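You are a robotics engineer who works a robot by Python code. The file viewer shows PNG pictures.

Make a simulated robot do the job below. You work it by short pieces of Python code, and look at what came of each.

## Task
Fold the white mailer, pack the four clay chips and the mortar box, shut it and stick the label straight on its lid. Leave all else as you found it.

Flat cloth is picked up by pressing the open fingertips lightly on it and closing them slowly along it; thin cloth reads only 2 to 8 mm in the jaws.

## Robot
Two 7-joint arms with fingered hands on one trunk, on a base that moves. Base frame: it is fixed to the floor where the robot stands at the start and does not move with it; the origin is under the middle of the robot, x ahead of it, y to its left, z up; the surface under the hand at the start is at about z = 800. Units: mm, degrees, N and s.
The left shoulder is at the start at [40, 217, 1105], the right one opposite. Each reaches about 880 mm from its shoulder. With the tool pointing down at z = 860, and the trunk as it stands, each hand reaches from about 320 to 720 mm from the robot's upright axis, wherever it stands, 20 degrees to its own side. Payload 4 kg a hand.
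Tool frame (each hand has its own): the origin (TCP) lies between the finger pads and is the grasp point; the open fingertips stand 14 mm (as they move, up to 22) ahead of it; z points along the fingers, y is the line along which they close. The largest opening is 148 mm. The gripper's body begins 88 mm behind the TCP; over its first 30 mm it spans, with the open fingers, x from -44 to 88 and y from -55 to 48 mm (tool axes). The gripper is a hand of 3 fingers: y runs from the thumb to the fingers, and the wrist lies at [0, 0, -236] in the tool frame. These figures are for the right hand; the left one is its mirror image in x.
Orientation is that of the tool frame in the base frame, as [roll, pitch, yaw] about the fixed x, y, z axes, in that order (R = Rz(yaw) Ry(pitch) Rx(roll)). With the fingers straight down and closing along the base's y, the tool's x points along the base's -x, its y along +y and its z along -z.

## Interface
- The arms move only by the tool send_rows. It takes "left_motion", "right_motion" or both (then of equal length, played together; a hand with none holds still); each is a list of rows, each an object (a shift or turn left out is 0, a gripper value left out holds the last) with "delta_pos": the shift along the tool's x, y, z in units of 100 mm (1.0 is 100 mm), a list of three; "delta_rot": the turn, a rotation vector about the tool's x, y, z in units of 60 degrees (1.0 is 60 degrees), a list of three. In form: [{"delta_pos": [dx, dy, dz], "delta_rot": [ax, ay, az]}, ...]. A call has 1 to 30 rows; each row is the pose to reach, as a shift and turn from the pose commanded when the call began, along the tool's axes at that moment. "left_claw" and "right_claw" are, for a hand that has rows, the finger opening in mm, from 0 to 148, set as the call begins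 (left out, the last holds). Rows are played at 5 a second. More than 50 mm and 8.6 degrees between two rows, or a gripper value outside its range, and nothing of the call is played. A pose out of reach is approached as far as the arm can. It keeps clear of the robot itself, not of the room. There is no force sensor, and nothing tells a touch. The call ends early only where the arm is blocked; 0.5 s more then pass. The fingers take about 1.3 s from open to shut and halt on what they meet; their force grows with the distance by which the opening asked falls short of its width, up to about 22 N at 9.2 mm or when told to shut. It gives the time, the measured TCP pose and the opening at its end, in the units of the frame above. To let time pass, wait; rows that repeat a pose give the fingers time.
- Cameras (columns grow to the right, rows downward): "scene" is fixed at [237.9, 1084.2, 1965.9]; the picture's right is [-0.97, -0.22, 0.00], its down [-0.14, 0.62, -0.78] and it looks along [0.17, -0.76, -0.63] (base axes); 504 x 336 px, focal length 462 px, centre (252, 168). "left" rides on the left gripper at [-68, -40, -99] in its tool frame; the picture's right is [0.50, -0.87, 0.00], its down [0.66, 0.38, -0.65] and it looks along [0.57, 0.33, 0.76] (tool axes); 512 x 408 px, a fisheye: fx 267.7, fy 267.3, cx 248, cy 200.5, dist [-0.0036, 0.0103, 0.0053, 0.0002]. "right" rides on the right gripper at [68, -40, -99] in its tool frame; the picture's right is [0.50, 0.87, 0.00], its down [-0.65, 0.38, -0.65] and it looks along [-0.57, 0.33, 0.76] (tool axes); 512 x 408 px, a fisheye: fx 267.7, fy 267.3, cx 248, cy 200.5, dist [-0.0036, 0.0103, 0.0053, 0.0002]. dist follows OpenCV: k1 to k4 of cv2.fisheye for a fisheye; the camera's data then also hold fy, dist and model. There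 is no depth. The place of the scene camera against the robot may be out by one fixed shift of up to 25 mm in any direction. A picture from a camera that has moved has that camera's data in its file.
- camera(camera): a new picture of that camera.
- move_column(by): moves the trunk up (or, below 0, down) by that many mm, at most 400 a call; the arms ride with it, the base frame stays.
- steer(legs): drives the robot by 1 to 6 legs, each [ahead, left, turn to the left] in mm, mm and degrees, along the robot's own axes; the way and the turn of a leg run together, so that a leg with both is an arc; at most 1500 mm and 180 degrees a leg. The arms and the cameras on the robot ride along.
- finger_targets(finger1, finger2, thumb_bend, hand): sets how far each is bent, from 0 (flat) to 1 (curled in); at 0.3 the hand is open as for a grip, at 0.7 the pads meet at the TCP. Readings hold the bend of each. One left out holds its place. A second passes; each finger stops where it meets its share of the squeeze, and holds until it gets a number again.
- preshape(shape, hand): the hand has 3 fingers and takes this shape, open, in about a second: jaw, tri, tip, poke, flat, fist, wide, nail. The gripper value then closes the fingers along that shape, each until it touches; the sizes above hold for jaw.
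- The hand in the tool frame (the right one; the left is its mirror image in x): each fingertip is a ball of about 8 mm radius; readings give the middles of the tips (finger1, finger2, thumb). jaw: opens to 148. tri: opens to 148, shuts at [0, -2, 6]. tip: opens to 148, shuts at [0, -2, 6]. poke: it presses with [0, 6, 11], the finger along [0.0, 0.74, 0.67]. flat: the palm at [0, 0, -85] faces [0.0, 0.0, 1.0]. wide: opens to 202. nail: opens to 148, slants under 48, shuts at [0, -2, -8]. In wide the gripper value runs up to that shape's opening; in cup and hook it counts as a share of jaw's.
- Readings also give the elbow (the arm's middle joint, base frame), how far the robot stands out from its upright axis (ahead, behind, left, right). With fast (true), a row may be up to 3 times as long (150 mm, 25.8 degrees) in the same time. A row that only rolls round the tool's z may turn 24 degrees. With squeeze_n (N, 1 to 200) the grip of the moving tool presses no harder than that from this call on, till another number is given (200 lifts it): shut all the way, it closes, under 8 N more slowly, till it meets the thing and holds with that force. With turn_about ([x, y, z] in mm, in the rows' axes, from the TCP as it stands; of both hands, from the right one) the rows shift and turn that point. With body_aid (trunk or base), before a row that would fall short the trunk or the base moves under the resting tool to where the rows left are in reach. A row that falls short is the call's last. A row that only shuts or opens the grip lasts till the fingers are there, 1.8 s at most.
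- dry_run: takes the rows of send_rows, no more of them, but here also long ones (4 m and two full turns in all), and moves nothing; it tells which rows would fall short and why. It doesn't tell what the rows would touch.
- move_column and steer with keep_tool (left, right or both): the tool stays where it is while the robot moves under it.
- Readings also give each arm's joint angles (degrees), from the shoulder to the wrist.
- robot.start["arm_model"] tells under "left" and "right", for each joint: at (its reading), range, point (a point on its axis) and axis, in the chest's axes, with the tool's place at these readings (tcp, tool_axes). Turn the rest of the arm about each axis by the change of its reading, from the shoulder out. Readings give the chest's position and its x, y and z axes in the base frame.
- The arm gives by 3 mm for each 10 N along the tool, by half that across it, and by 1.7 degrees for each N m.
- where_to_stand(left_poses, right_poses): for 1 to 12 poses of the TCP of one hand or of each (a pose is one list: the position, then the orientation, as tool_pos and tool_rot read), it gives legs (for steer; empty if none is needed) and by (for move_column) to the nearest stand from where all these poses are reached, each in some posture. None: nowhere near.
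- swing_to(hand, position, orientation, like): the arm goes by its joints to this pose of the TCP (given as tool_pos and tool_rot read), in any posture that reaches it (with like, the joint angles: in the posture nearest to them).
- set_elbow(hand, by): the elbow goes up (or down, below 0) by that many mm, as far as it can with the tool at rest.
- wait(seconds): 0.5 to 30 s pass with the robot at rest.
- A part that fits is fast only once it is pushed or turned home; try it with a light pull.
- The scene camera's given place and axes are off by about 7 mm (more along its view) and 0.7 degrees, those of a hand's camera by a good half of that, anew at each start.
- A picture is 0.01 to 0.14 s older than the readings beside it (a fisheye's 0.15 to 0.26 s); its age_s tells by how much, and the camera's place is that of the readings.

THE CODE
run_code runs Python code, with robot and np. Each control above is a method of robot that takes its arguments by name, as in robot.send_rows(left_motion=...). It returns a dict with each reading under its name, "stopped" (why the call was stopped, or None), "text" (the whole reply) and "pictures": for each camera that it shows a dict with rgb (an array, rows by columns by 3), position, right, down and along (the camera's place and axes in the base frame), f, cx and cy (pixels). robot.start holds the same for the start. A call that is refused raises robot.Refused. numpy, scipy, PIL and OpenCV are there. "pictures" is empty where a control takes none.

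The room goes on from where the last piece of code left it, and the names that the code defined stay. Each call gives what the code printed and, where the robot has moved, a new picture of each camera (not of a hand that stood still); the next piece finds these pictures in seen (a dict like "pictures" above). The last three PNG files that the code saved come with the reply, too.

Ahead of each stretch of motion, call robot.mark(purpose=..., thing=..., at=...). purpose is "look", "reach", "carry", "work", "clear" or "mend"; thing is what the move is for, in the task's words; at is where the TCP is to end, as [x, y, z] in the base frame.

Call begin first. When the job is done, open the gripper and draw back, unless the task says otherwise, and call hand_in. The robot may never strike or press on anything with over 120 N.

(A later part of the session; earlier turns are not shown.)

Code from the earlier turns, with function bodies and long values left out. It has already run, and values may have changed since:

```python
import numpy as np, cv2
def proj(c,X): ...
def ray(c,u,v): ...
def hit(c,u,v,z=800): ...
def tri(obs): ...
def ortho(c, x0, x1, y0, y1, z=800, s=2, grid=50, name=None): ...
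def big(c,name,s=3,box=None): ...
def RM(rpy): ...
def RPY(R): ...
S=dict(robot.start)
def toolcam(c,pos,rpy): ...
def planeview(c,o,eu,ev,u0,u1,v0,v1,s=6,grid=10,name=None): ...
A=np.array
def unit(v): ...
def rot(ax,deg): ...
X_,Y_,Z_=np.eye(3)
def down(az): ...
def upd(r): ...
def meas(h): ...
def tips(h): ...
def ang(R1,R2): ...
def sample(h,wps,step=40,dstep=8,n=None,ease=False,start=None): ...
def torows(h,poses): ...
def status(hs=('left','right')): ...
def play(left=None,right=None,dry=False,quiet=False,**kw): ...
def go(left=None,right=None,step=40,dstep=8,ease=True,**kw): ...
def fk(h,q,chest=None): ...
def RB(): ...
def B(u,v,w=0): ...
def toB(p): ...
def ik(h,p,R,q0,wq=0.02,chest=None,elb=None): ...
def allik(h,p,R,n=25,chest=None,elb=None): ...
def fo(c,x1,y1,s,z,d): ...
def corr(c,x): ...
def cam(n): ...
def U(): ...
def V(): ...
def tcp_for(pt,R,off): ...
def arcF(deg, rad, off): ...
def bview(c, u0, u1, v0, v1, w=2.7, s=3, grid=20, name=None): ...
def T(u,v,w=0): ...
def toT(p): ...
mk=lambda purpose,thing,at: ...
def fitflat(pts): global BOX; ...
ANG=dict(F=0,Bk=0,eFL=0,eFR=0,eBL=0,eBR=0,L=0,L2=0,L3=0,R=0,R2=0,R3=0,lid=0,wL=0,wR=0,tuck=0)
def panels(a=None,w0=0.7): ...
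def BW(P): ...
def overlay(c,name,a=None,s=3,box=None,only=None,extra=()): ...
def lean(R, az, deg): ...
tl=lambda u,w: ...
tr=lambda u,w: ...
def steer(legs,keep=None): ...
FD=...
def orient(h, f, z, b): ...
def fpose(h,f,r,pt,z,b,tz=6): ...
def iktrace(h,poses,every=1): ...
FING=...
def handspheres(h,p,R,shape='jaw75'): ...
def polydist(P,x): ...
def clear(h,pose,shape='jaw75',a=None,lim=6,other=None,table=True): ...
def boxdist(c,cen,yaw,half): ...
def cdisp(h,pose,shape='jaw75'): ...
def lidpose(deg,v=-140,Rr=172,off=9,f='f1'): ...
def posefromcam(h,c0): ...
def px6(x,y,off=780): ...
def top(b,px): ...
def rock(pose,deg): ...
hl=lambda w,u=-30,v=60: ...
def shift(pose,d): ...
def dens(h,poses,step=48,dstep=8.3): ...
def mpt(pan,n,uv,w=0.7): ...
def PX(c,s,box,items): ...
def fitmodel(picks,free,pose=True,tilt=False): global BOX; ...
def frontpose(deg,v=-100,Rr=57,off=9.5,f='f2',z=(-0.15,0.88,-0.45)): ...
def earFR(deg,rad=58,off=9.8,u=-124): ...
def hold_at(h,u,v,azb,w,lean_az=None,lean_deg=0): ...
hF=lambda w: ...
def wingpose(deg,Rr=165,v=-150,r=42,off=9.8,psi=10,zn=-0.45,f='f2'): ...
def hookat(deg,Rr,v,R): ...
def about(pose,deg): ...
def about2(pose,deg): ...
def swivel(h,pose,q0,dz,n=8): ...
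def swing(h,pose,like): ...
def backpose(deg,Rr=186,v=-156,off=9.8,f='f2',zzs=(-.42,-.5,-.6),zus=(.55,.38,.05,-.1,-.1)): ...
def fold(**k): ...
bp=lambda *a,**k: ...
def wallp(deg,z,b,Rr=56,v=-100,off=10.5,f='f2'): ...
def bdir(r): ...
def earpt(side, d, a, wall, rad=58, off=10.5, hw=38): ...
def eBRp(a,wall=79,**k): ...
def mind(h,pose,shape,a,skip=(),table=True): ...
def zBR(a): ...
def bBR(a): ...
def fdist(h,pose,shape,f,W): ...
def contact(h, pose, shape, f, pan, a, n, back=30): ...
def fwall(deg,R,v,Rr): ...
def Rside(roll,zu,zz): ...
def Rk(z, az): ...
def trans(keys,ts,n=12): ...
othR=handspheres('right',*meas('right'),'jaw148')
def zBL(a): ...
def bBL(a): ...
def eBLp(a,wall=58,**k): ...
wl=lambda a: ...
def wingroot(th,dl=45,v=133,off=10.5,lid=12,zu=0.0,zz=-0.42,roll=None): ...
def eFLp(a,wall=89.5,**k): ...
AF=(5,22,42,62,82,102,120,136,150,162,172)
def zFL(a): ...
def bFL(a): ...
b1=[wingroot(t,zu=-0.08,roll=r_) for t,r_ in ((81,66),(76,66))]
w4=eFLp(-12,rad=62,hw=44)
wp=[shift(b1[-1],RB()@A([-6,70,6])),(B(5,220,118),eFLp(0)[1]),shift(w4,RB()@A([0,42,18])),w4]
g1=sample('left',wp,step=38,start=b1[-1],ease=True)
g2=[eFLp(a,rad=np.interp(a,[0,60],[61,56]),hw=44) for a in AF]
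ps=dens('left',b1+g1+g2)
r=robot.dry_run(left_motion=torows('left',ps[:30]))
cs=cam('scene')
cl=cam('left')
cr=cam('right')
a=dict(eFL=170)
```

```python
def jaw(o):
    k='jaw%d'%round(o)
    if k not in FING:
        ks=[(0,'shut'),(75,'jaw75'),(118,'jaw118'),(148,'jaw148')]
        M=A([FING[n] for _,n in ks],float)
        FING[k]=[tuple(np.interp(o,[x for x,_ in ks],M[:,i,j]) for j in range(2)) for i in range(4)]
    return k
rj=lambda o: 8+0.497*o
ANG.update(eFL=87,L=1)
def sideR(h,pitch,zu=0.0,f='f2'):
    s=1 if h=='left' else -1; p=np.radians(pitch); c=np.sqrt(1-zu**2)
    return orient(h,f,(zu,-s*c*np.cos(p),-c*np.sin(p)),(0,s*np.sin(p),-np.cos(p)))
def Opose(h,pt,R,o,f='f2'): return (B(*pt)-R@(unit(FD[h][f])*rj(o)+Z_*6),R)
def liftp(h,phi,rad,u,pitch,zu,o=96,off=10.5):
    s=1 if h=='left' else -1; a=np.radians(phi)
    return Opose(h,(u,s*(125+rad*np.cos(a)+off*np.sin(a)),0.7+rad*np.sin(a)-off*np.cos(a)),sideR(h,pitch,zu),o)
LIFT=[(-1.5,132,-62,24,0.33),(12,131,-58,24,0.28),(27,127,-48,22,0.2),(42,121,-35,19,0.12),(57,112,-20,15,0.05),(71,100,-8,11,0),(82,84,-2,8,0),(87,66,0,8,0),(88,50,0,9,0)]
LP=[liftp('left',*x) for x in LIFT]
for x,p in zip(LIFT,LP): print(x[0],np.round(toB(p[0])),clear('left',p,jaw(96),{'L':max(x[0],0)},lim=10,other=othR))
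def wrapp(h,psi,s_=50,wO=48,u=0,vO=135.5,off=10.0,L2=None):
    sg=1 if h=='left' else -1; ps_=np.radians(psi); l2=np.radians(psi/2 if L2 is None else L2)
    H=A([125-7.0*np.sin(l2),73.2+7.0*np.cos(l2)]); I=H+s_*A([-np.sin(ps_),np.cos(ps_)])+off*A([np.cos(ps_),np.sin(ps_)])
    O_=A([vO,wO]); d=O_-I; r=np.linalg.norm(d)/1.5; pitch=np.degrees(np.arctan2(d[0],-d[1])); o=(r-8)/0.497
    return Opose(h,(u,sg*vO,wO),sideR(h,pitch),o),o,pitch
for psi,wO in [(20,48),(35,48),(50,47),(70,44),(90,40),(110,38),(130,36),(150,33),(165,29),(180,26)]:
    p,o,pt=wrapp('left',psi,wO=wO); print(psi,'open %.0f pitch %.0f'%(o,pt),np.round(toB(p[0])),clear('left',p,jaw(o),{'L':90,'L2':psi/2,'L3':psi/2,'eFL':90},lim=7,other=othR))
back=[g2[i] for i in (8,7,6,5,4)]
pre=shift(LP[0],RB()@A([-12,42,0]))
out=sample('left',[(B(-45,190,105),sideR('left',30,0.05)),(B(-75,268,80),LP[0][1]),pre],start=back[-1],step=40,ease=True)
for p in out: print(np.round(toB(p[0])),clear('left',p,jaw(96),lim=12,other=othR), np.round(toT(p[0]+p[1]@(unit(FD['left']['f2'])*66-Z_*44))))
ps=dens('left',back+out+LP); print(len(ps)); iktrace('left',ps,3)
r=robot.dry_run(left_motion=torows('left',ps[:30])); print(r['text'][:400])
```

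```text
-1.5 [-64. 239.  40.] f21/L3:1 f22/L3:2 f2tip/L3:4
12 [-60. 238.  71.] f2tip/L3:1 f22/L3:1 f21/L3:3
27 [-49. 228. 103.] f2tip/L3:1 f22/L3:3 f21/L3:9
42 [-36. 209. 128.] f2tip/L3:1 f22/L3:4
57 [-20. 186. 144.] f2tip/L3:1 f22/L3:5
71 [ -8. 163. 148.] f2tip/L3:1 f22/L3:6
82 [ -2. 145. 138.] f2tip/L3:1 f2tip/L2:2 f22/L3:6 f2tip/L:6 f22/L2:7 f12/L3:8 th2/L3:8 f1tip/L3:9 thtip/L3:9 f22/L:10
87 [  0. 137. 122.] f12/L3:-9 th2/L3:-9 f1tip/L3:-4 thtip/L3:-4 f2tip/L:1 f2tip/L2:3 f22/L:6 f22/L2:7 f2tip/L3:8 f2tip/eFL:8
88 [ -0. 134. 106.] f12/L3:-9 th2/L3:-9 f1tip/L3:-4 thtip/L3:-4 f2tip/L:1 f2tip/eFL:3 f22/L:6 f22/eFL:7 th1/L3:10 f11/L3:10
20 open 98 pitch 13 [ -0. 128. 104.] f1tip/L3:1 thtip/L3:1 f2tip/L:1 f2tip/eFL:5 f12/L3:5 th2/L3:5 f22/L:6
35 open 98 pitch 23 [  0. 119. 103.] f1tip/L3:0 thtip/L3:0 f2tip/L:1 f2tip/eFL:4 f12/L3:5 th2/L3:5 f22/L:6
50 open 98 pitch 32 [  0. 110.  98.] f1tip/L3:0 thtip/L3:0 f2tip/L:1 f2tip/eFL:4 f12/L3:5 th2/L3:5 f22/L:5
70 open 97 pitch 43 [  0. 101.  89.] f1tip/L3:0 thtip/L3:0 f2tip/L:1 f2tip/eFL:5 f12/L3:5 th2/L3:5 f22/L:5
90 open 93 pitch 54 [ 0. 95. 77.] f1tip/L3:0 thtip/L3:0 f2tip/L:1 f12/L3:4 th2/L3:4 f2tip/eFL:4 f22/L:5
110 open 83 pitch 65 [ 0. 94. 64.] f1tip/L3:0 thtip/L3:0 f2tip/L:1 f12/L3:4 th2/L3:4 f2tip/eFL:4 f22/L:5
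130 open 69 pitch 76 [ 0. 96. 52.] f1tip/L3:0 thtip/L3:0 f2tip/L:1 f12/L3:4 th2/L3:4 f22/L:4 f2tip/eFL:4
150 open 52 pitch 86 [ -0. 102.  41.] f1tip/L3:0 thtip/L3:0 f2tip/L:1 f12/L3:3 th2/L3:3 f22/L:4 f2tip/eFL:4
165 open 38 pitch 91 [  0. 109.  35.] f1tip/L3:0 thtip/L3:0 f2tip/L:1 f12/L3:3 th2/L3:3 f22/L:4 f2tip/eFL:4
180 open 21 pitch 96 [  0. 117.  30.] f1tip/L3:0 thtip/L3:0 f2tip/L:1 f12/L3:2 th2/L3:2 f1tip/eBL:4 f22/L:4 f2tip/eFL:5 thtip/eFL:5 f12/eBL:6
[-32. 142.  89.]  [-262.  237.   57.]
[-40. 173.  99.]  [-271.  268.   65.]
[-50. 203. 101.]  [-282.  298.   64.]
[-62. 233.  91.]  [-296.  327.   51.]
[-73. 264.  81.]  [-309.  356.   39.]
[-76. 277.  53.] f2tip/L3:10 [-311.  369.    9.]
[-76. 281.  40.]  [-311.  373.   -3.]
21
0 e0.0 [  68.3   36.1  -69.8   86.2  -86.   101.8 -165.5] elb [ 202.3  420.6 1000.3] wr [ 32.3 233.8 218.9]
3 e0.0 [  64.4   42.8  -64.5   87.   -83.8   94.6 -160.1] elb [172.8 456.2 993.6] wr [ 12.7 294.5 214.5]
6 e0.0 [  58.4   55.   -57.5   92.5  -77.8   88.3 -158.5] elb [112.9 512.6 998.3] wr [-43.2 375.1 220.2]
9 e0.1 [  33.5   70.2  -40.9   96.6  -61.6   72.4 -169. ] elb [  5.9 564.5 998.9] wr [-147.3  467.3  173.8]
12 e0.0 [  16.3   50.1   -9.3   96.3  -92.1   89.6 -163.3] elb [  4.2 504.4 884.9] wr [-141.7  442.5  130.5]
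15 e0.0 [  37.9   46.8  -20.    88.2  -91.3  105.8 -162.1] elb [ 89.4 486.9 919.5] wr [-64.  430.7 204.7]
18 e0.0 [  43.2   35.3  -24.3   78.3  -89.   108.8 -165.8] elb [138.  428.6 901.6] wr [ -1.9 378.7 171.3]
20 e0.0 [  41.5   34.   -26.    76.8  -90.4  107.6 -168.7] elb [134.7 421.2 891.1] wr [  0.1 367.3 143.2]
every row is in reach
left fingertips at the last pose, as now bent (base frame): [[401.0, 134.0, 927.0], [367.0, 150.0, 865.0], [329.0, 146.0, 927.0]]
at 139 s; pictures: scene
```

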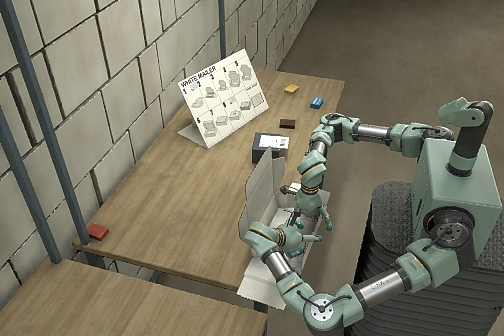

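```python
LIFT=[(-1.5,132,-62,24,0.33),(12,131,-58,24,0.28),(27,127,-48,22,0.2),(42,121,-35,19,0.13),(57,112,-20,14,0.07),(71,101,-8,9,0.03),(83,88,-2,4,0),(88,68,0,2,0),(89,50,0,4,0)]
LP=[liftp('left',*x) for x in LIFT]
WR=[wrapp('left',psi,wO=wO) for psi,wO in [(20,48),(35,48),(50,47),(70,44),(90,40),(110,38),(130,36),(150,33),(165,29),(180,26)]]
allp=[back[-1],out[1],out[3],pre]+LP+[w[0] for w in WR]
r=robot.dry_run(left_motion=torows('left',allp)); print(r['text'][:600])
iktrace('left',dens('left',allp),4)
if 'every row is in reach' in r['text']:
    mk('clear','left front ear of the mailer',out[0][0])
    play(left=dens('left',back+out[:1]),quiet=True)
    mk('reach','left side flap of the mailer',pre[0])
    play(left=dens('left',out[1:]),left_claw=96)
    cs=cam('scene'); cl=cam('left')
    overlay(cs,'s.png',None,7,box=(200,150,360,330)); overlay(cl,'l.png',None,s=3)
    print(np.round([toB(t) for t in tips('left')],1), S['left_fingertips'])
```

```text
every row is in reach
left fingertips at the last pose, as now bent (base frame): [[397.0, 106.0, 823.0], [371.0, 173.0, 829.0], [325.0, 117.0, 823.0]]
0 e0.0 [  66.3   39.7  -67.7   89.3  -84.9   99.  -162.4] elb [186.9 439.8 995.7] wr [ 16.1 254.2 216.5]
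4 e0.0 [  58.4   55.   -57.6   92.5  -77.8   88.3 -158.5] elb [113.  512.6 998.4] wr [-43.2 375.1 220.2]
8 e3.6 [  14.9   54.6   -8.4   92.   -88.2   91.9 -169. ] elb [ -7.1 522.6 904.8] wr [-155.9  481.5  133.4]
12 e0.0 [  37.7   47.4  -20.4   88.8  -90.3  104.3 -161.4] elb [ 86.9 489.3 920.5] wr [-66.4 430.4 204.6]
16 e2.9 [  39.3   31.7  -19.8   75.5  -89.6  110.5 -169. ] elb [131.3 410.9 878.7] wr [ -3.3 376.7 134.3]
20 e0.0 [  43.5   34.2  -26.8   82.3  -98.3  107.4 -162.2] elb [141.7 421.7 899.1] wr [  0.1 347.8 176.6]
24 e0.0 [  51.2   35.2  -35.9   91.7 -111.8  108.  -149.9] elb [164.9 424.  931.3] wr [  0.1 292.2 238. ]
28 e0.0 [  61.    33.4  -49.9   97.7 -127.3  113.4 -140.6] elb [196.1 410.  968.7] wr [  0.1 215.3 273.1]
32 e0.0 [  71.2   29.1  -66.7   99.5 -141.   121.8 -135.4] elb [ 227.4  382.  1010. ] wr [  0.  136.7 279.5]
35 e0.0 [  77.4   25.6  -79.3   98.7 -148.7  127.7 -134.2] elb [ 244.   359.6 1036.7] wr [  0.   92.7 264.6]
["left joints allow a turn about the tool's z of: [0.0, -360.0]"]
left pos [315.9 306.4 839.4] err [-0.9  0.7 -0.5] angerr 0.6 open 94.2 bend [0.44, 0.44, 0.45] q [17.0, 60.4, -17.9, 91.4, -76.8, 84.2, -173.0] elb [-9.3, 539.1, 933.8]
[[ -29.3  279.4   69.7]
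 [ -73.6  299.   -13.3]
 [-120.   250.6   56.2]] [[-48.7, 28.0, 6.4], [47.4, 28.4, 6.0], [-0.8, -55.3, 6.3]]
at 143 s; pictures: scene, left, s.png, l.png
```

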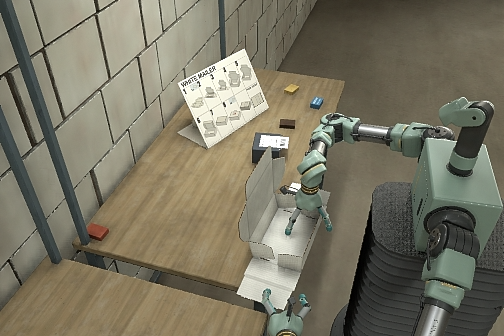

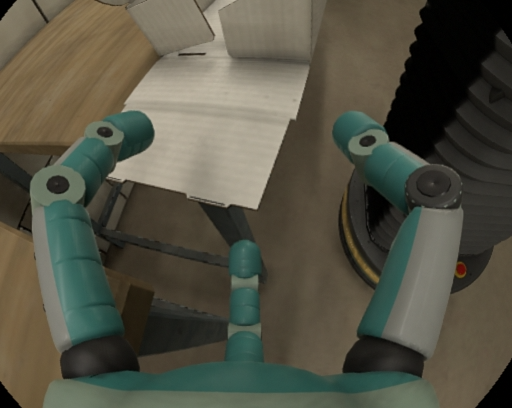

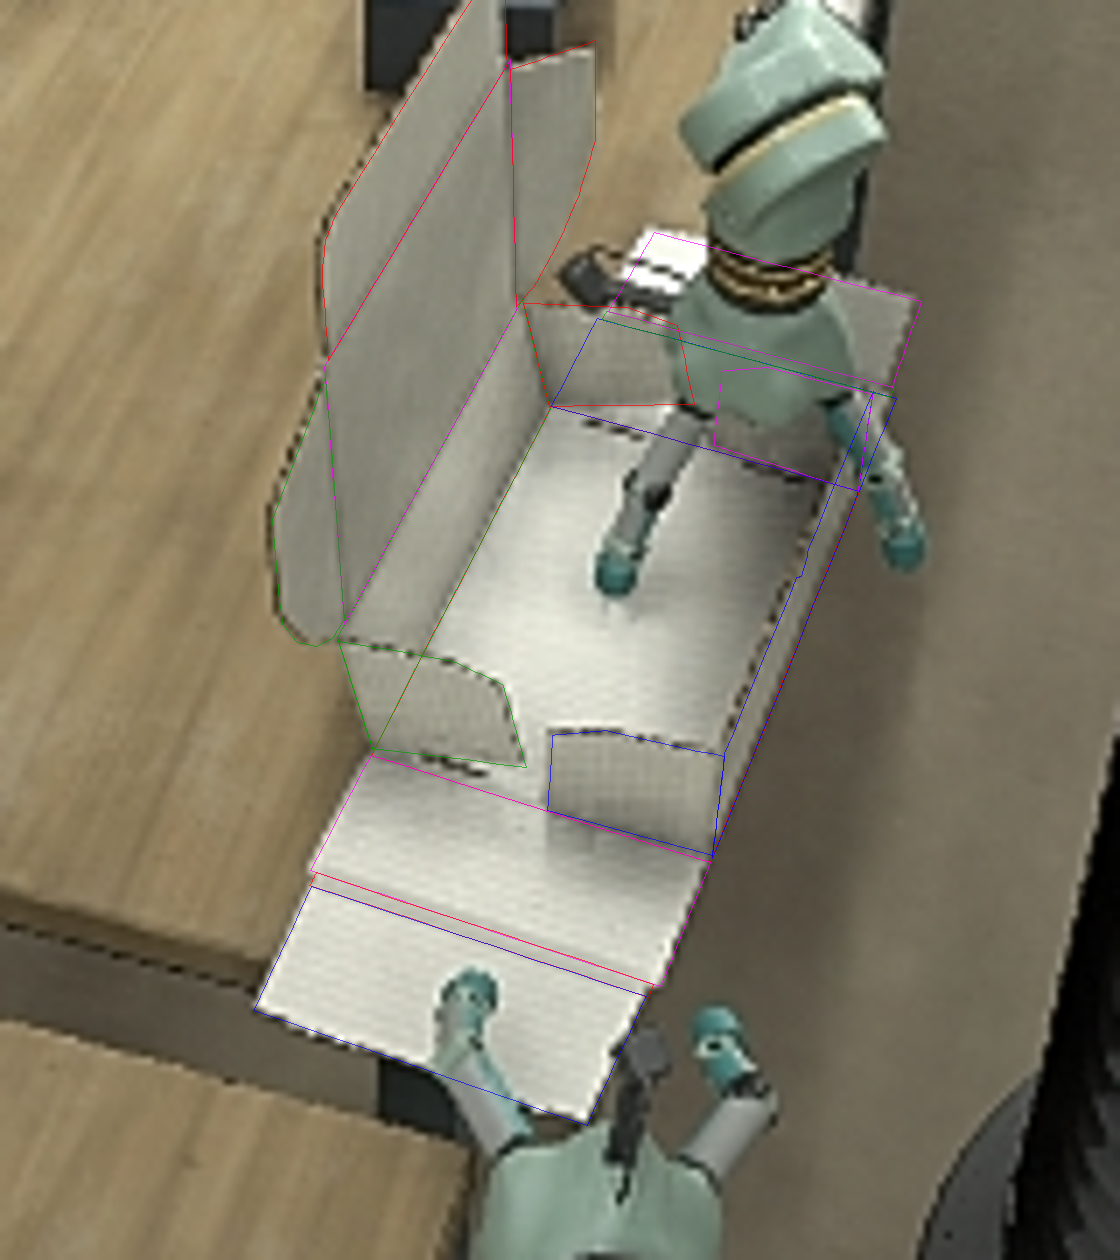

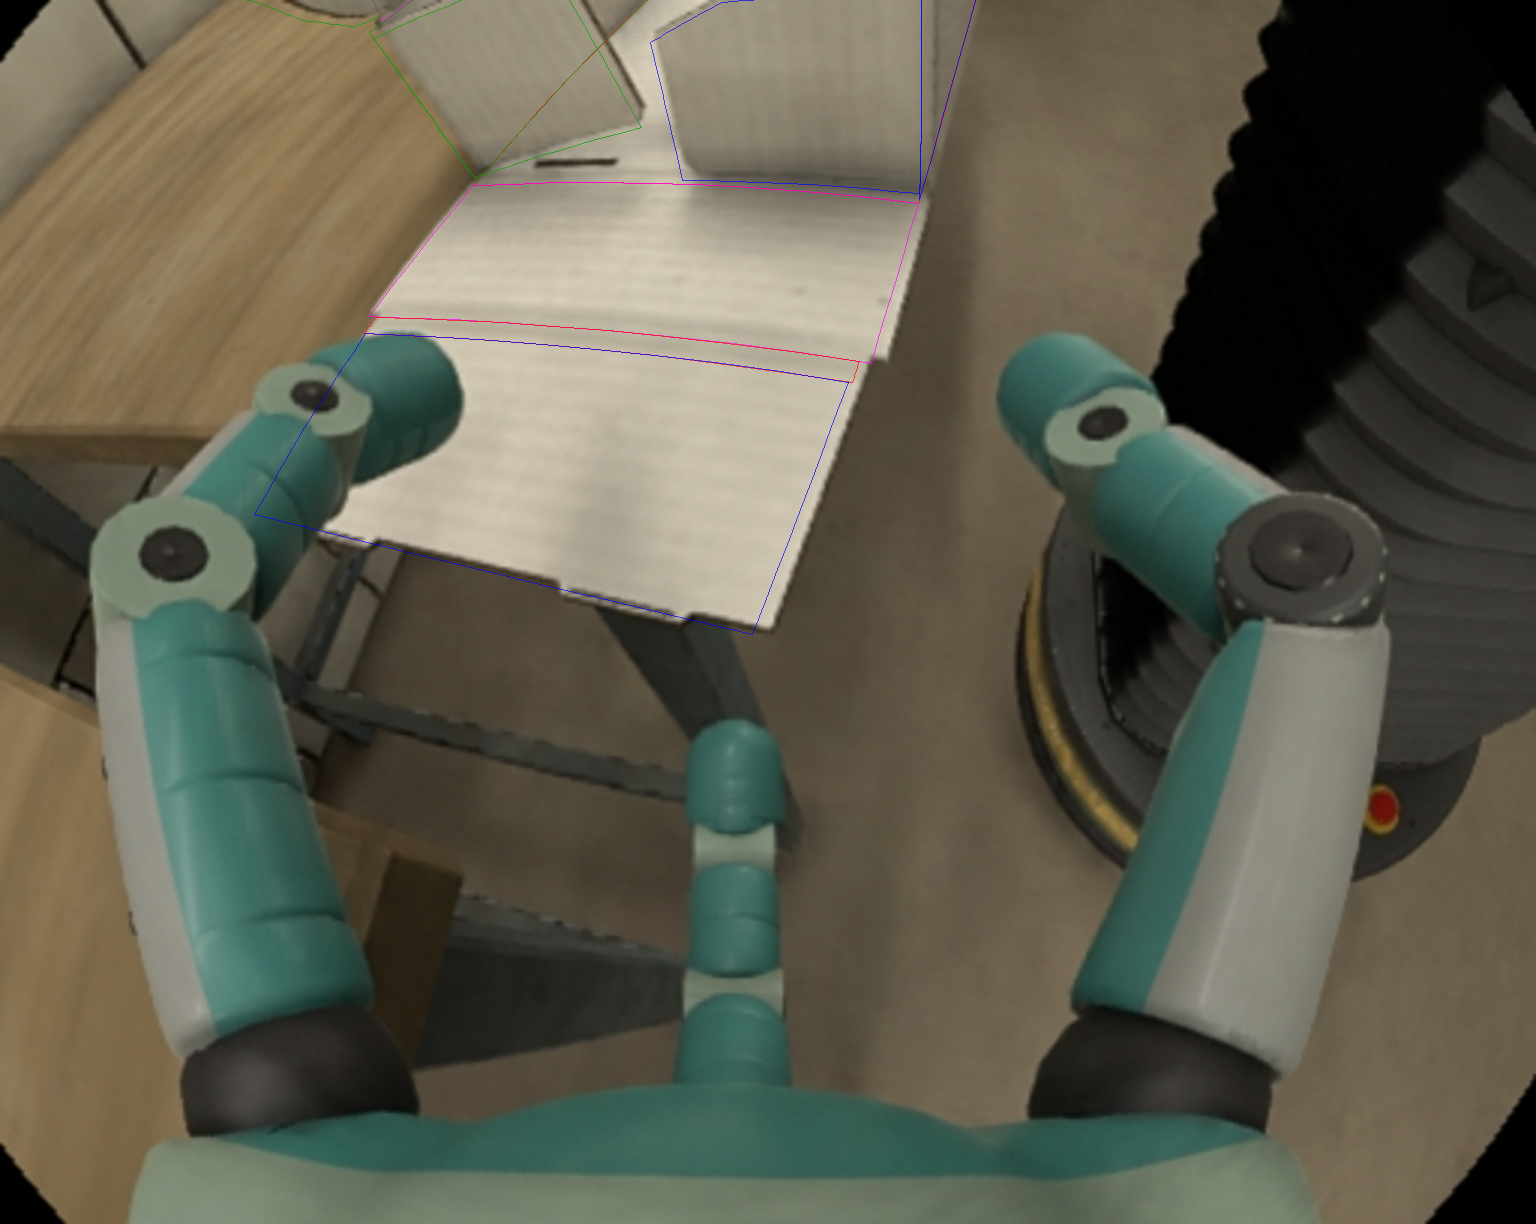

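```python
c=dens('left',LP[:7])
r=robot.dry_run(left_motion=torows('left',c)); print(r['text'][:200])
mk('work','left side wall of the mailer',LP[6][0])
play(left=c)
cs=cam('scene'); cl=cam('left'); cr=cam('right')
a=dict(L=80,L2=8,L3=8)
overlay(cs,'s.png',a,7,box=(200,150,360,330)); overlay(cl,'l.png',a,s=3); overlay(cr,'r.png',a,s=2)
print(np.round([toB(t) for t in tips('left')],1))
```

```text
every row is in reach
left fingertips at the last pose, as now bent (base frame): [[413.0, 148.0, 972.0], [367.0, 161.0, 888.0], [318.0, 163.0, 971.0]]
["left joints allow a turn about the tool's z of: [0.0, -360.0]"]
left pos [365.9 166.  941.6] err [-2.1  3.6 -1.2] angerr 0.3 open 95.4 bend [0.44, 0.45, 0.44] q [44.2, 39.8, -32.0, 78.3, -76.1, 102.1, -168.3] elb [132.8, 449.6, 915.4]
[[ 43.9 143.1 169.5]
 [ -3.9 149.5  87.4]
 [-52.9 143.1 168.9]]
at 145 s; pictures: scene, left, s.png, l.png, r.png
```

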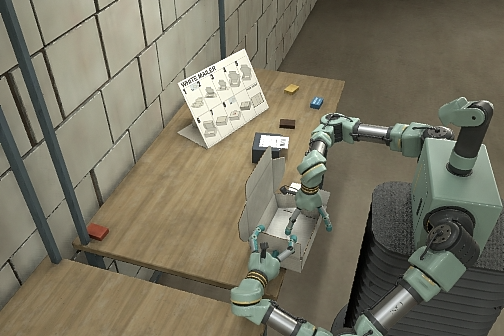

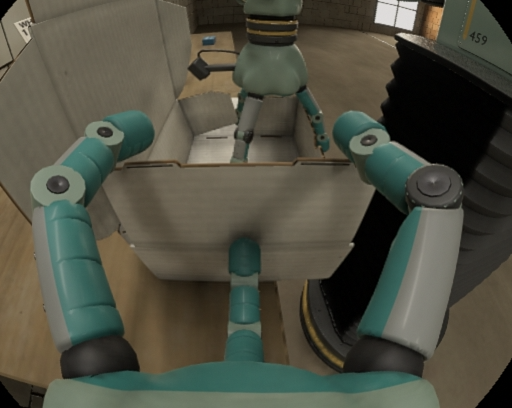

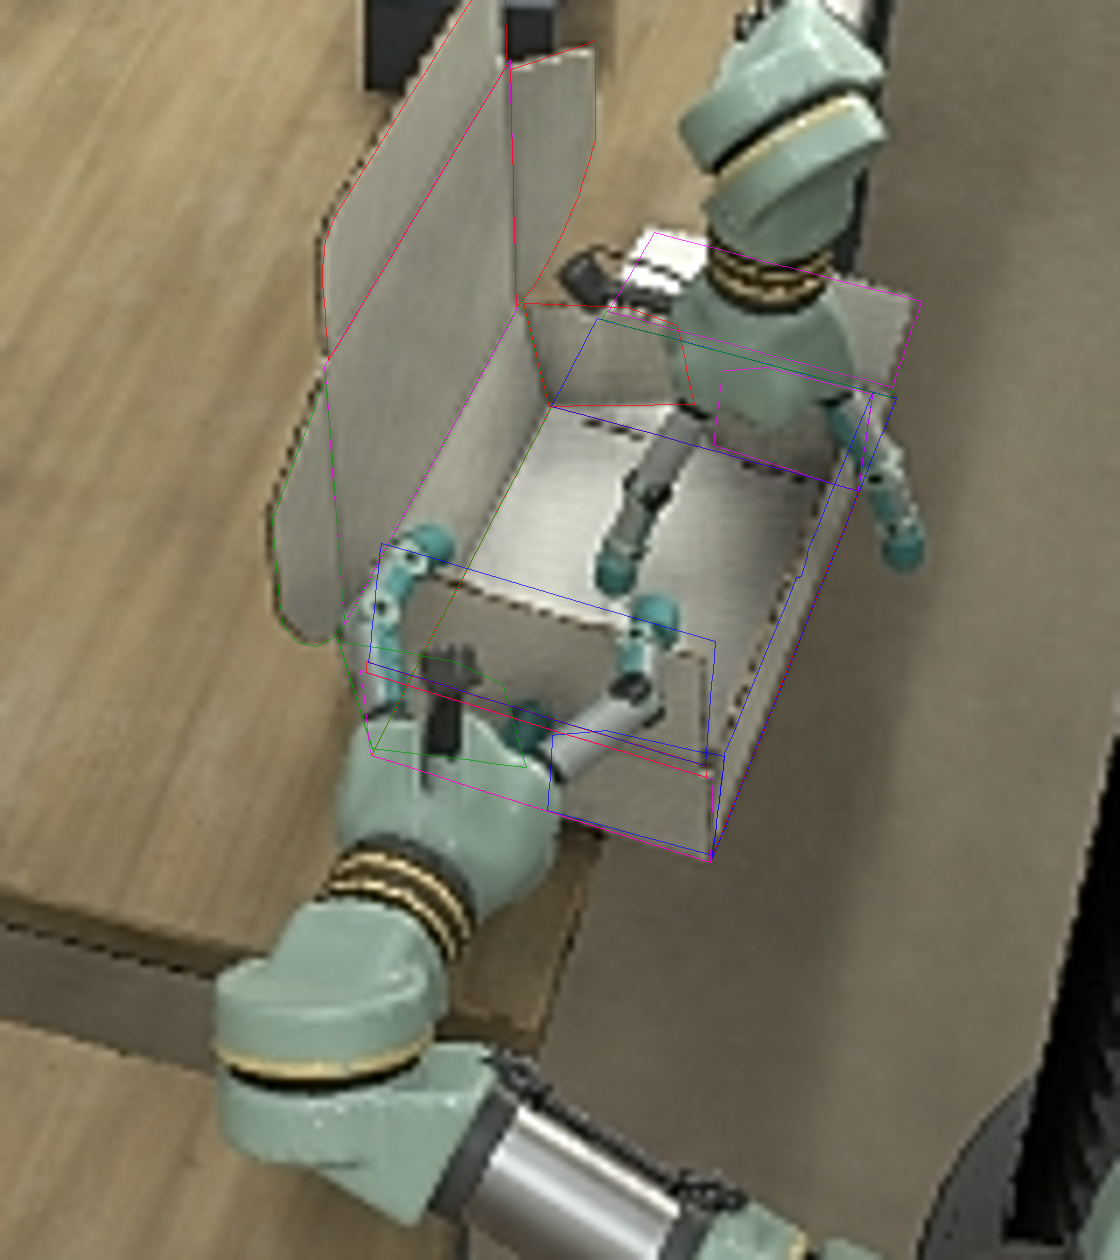

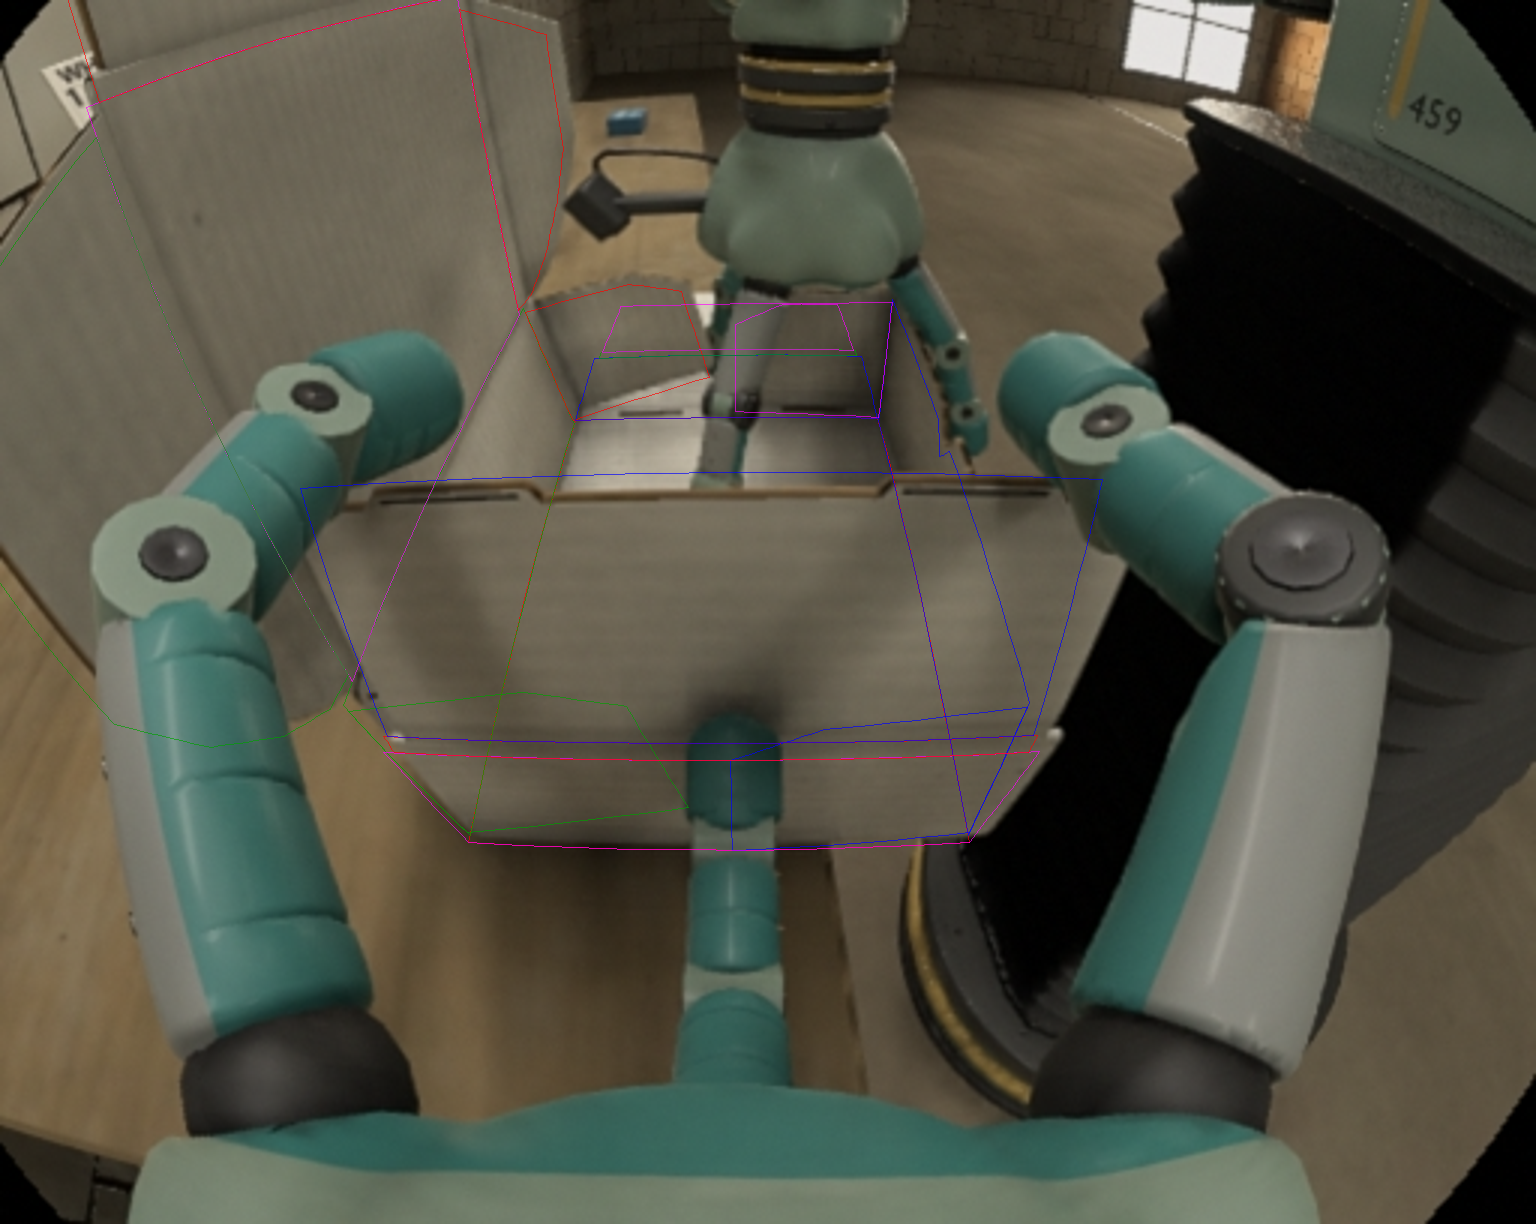

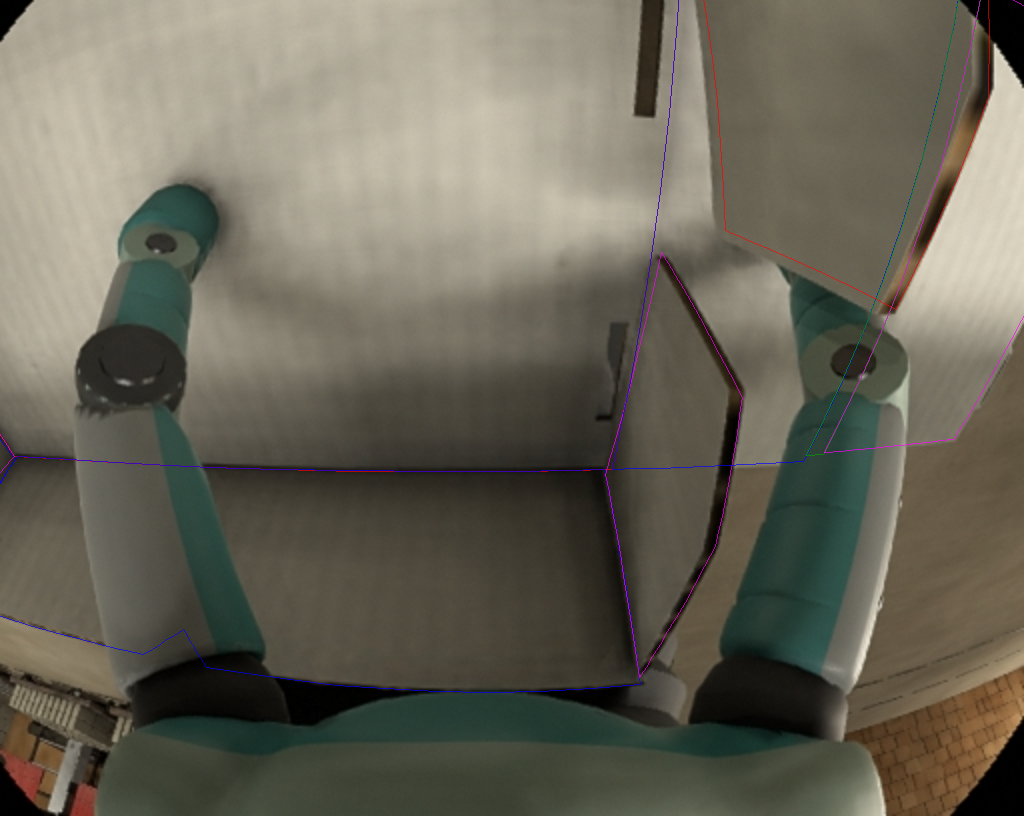

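```python
Q=[Opose('left',(0,134.5,85),sideR('left',3),96),Opose('left',(0,134,68),sideR('left',2),96),Opose('left',(0,134,50),sideR('left',5),96)]
Q+=[wrapp('left',psi,wO=wO,vO=134)[0] for psi,wO in [(20,48),(35,48),(50,47)]]
for p in Q[:3]: print(clear('left',p,jaw(96),{'L':89,'L2':3.5,'L3':3.5,'eFL':90},lim=10))
c=dens('left',Q)
r=robot.dry_run(left_motion=torows('left',c)); print(r['text'][:200])
if 'every row is in reach' in r['text']:
    play(left=c)
    cs=cam('scene'); cl=cam('left'); cr=cam('right')
    a=dict(L=90,L2=25,L3=25,eFL=90)
    overlay(cs,'s.png',a,7,box=(200,150,360,330)); overlay(cl,'l.png',a,s=3); overlay(cr,'r.png',a,s=2)
    print(np.round([toB(t) for t in tips('left')],1))
```

```text
f2tip/L3:-0 f2tip/L2:0 f22/L3:4 f22/L2:4 f2tip/L:5 f22/L:8
f2tip/L:-2 f2tip/L2:-0 f1tip/L3:3 thtip/L3:3 f22/L:3 f22/L2:5 f2tip/L3:5 f12/L3:8 th2/L3:8 f2tip/eFL:9 f22/L3:9
f1tip/L3:-3 thtip/L3:-3 f2tip/L:-1 f12/L3:2 th2/L3:2 f2tip/eFL:3 f22/L:4 f22/eFL:8 f2tip/eBL:10
every row is in reach
left fingertips at the last pose, as now bent (base frame): [[408.0, 98.0, 921.0], [367.0, 147.0, 851.0], [312.0, 114.0, 920.0]]
["left joints allow a turn about the tool's z of: [20.0, -350.0]"]
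left pos [363.2 126.  900.4] err [-0.5  1.7  2.1] angerr 0.7 open 97.6 bend [0.43, 0.44, 0.44] q [52.3, 40.6, -42.0, 91.1, -96.1, 96.5, -150.6] elb [156.4, 450.3, 946.1]
[[ 49.3  91.8 121.7]
 [  0.  136.   49.4]
 [-49.   91.5 120.7]]
at 147 s; pictures: scene, left, s.png, l.png, r.png
```

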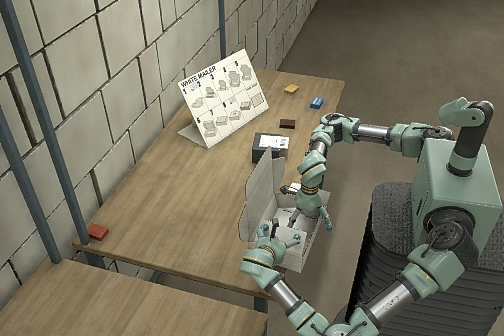

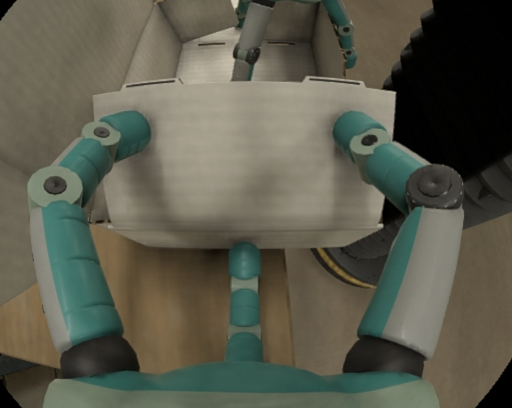

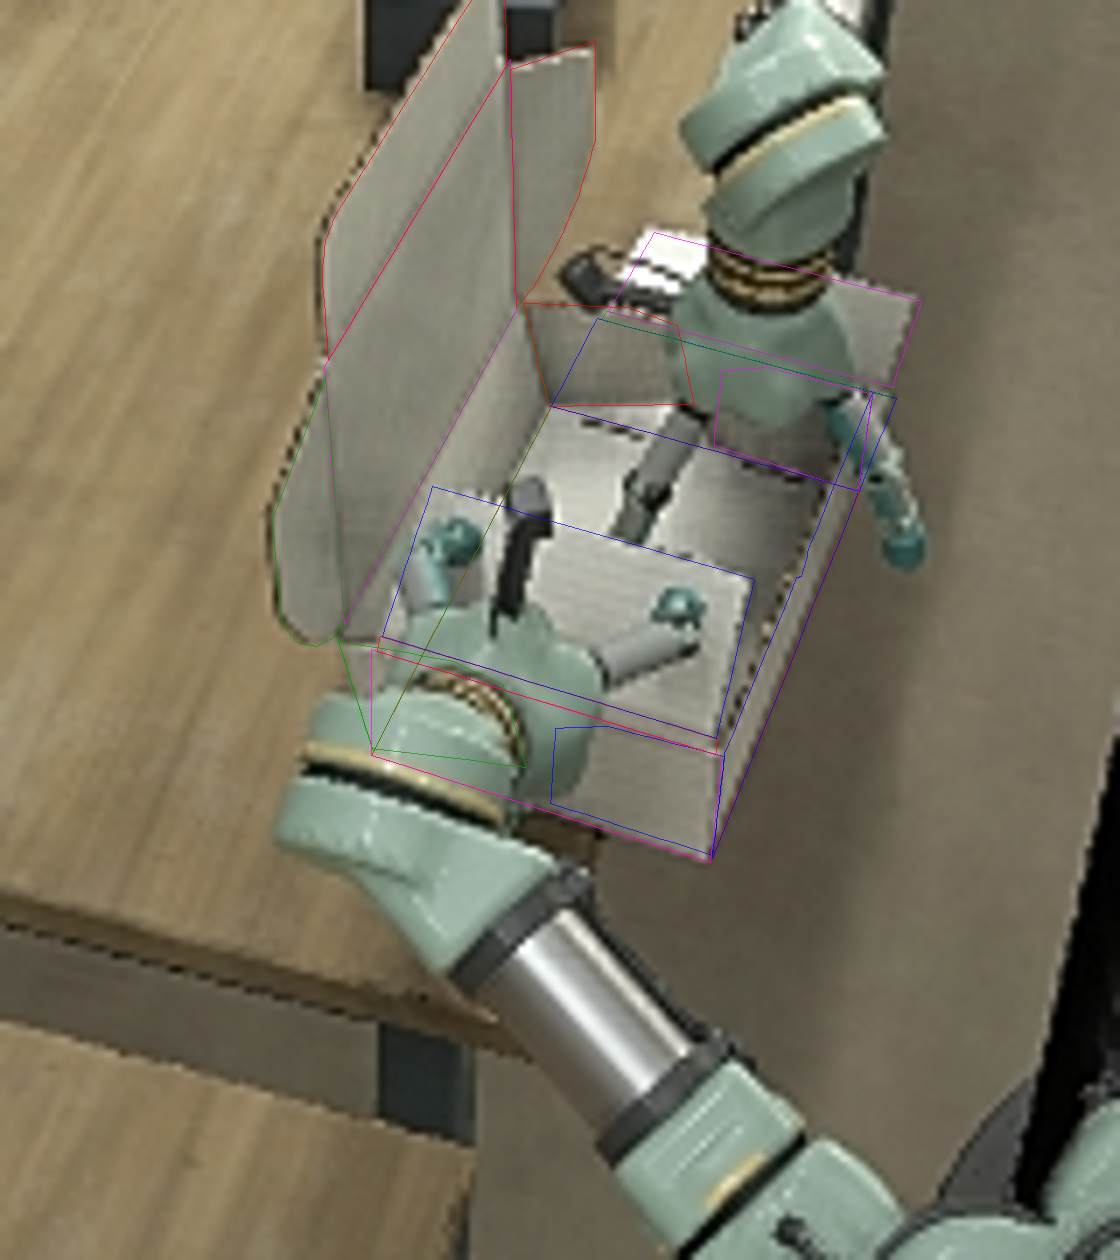

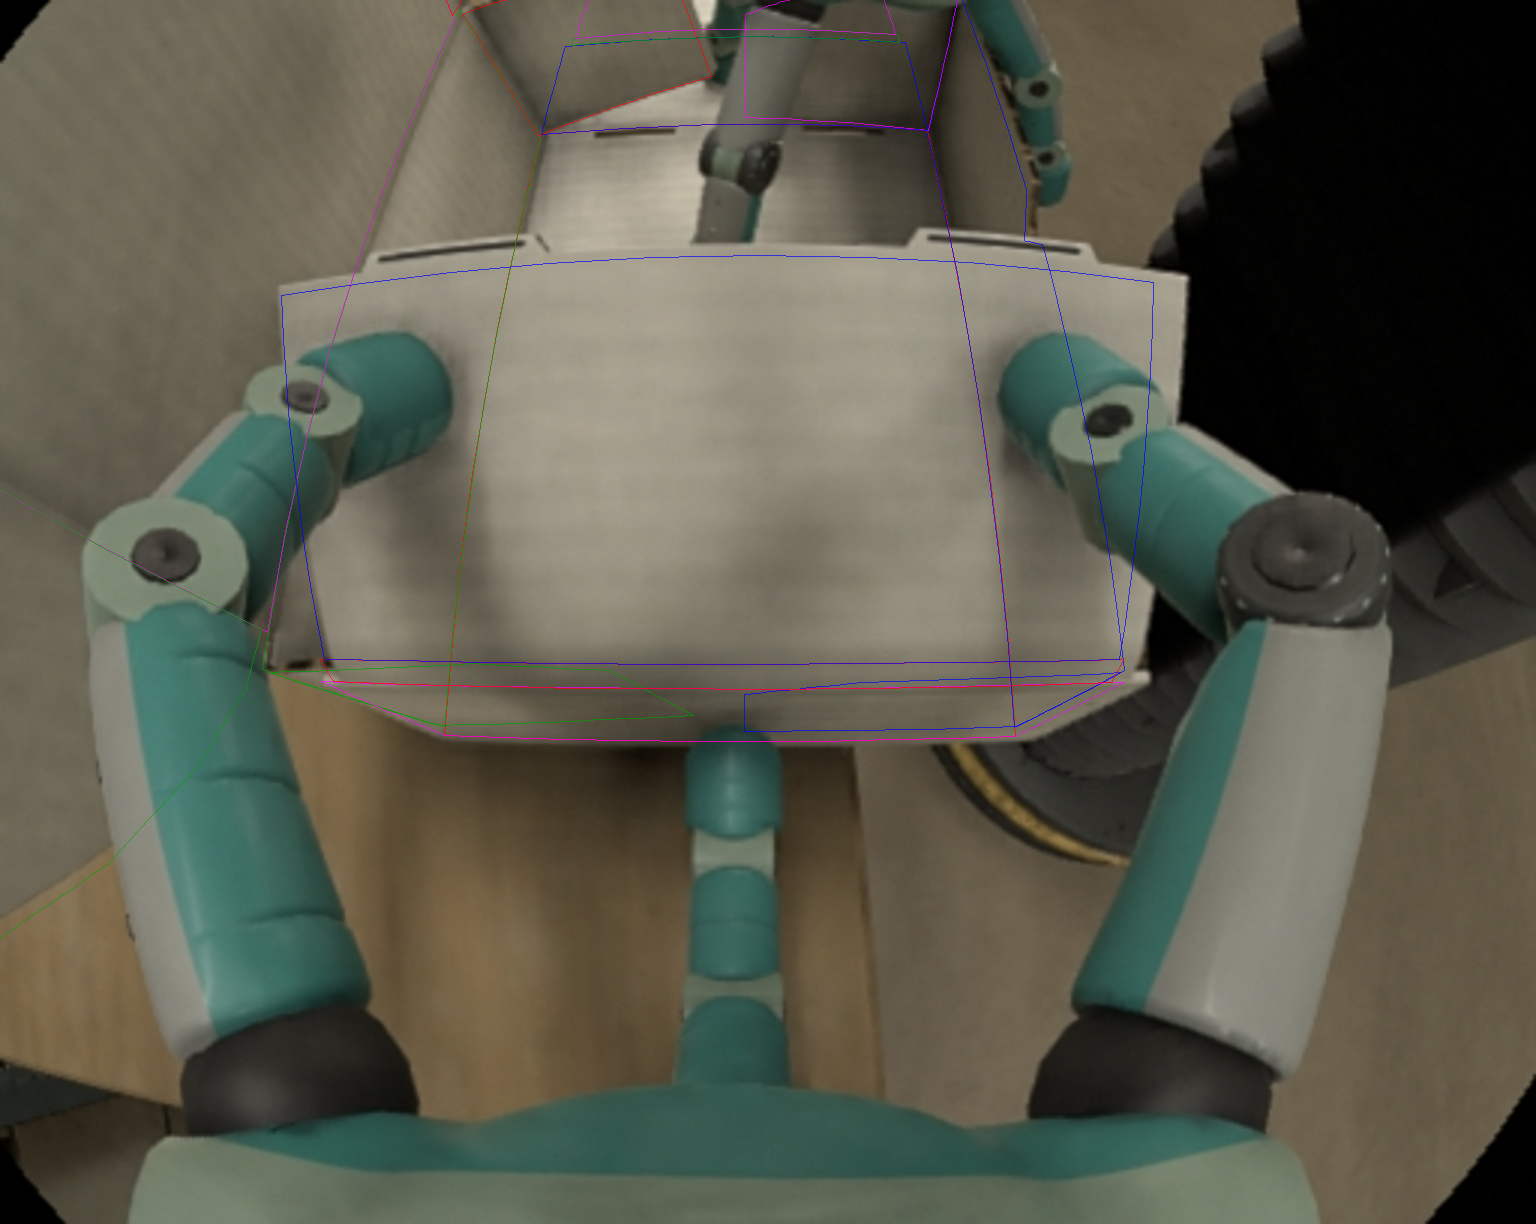

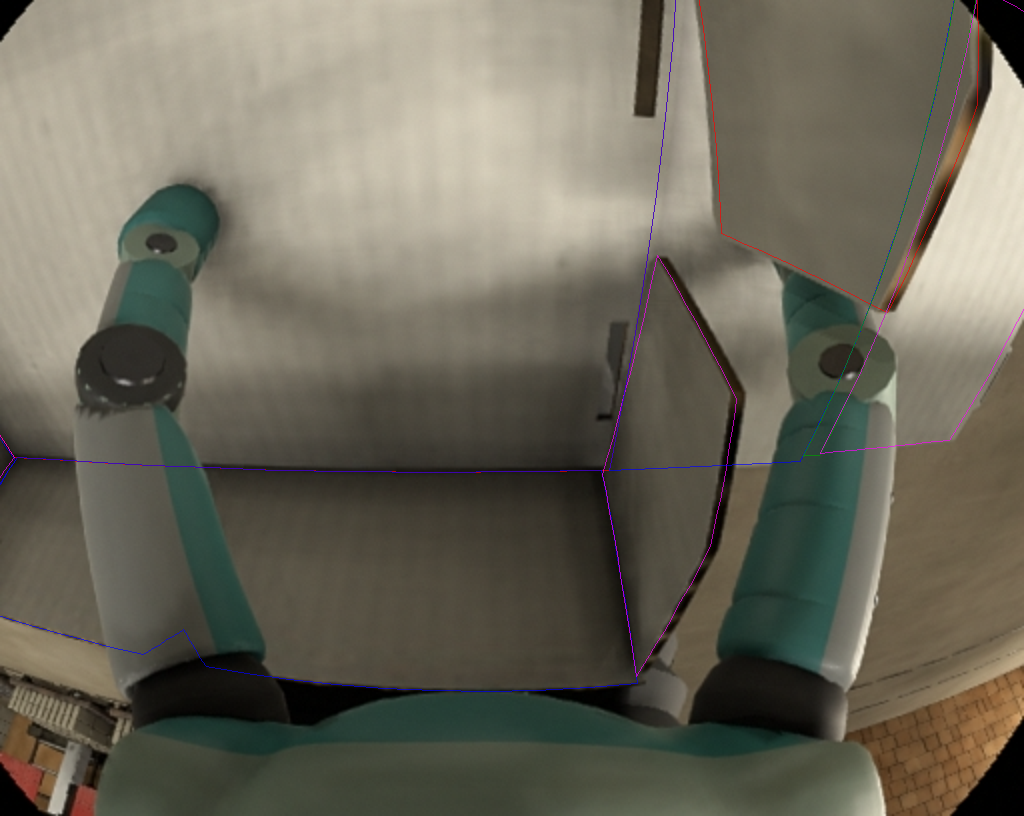

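```python
def wstep(h,lst,vO=134.5,**k):
    W_=[wrapp(h,psi,wO=wO,vO=vO,**k) for psi,wO in lst]
    o=float(np.clip(W_[-1][1],0,148))
    return play(**{h:dens(h,[w[0] for w in W_]),h+'_claw':round(o,1)},quiet=True),o
wstep('left',[(70,44),(90,40)])
wstep('left',[(110,38)])
r,o=wstep('left',[(130,36)])
status()
cs=cam('scene'); cl=cam('left'); cr=cam('right')
a=dict(L=90,L2=65,L3=65,eFL=90)
overlay(cs,'s.png',a,7,box=(200,150,360,330)); overlay(cl,'l.png',a,s=3); overlay(cr,'r.png',a,s=2)
print(o,np.round([toB(t) for t in tips('left')],1))
```

```text
left pos [361.6 109.8 871.5] err [ 0.3 -0.4 19.2] angerr 1.9 open 70.1 bend [0.56, 0.52, 0.49] q [75.1, 33.0, -68.7, 99.8, -127.0, 111.4, -131.1] elb [223.9, 403.6, 1032.1]
right pos [297.7 -63.9 814. ] err [ 3.   4.  10.5] angerr 2.5 open 146.9 bend [0.3, 0.3, 0.3] q [77.1, 25.9, -83.9, 112.5, -139.4, 116.3, -3.2] elb [248.0, -340.0, 1035.9]
67.83451037963302 [[ 28.8  72.8  75.8]
 [  0.1 132.2  54. ]
 [-38.5  71.1  73.9]]
at 151 s; pictures: scene, left, s.png, l.png, r.png
```

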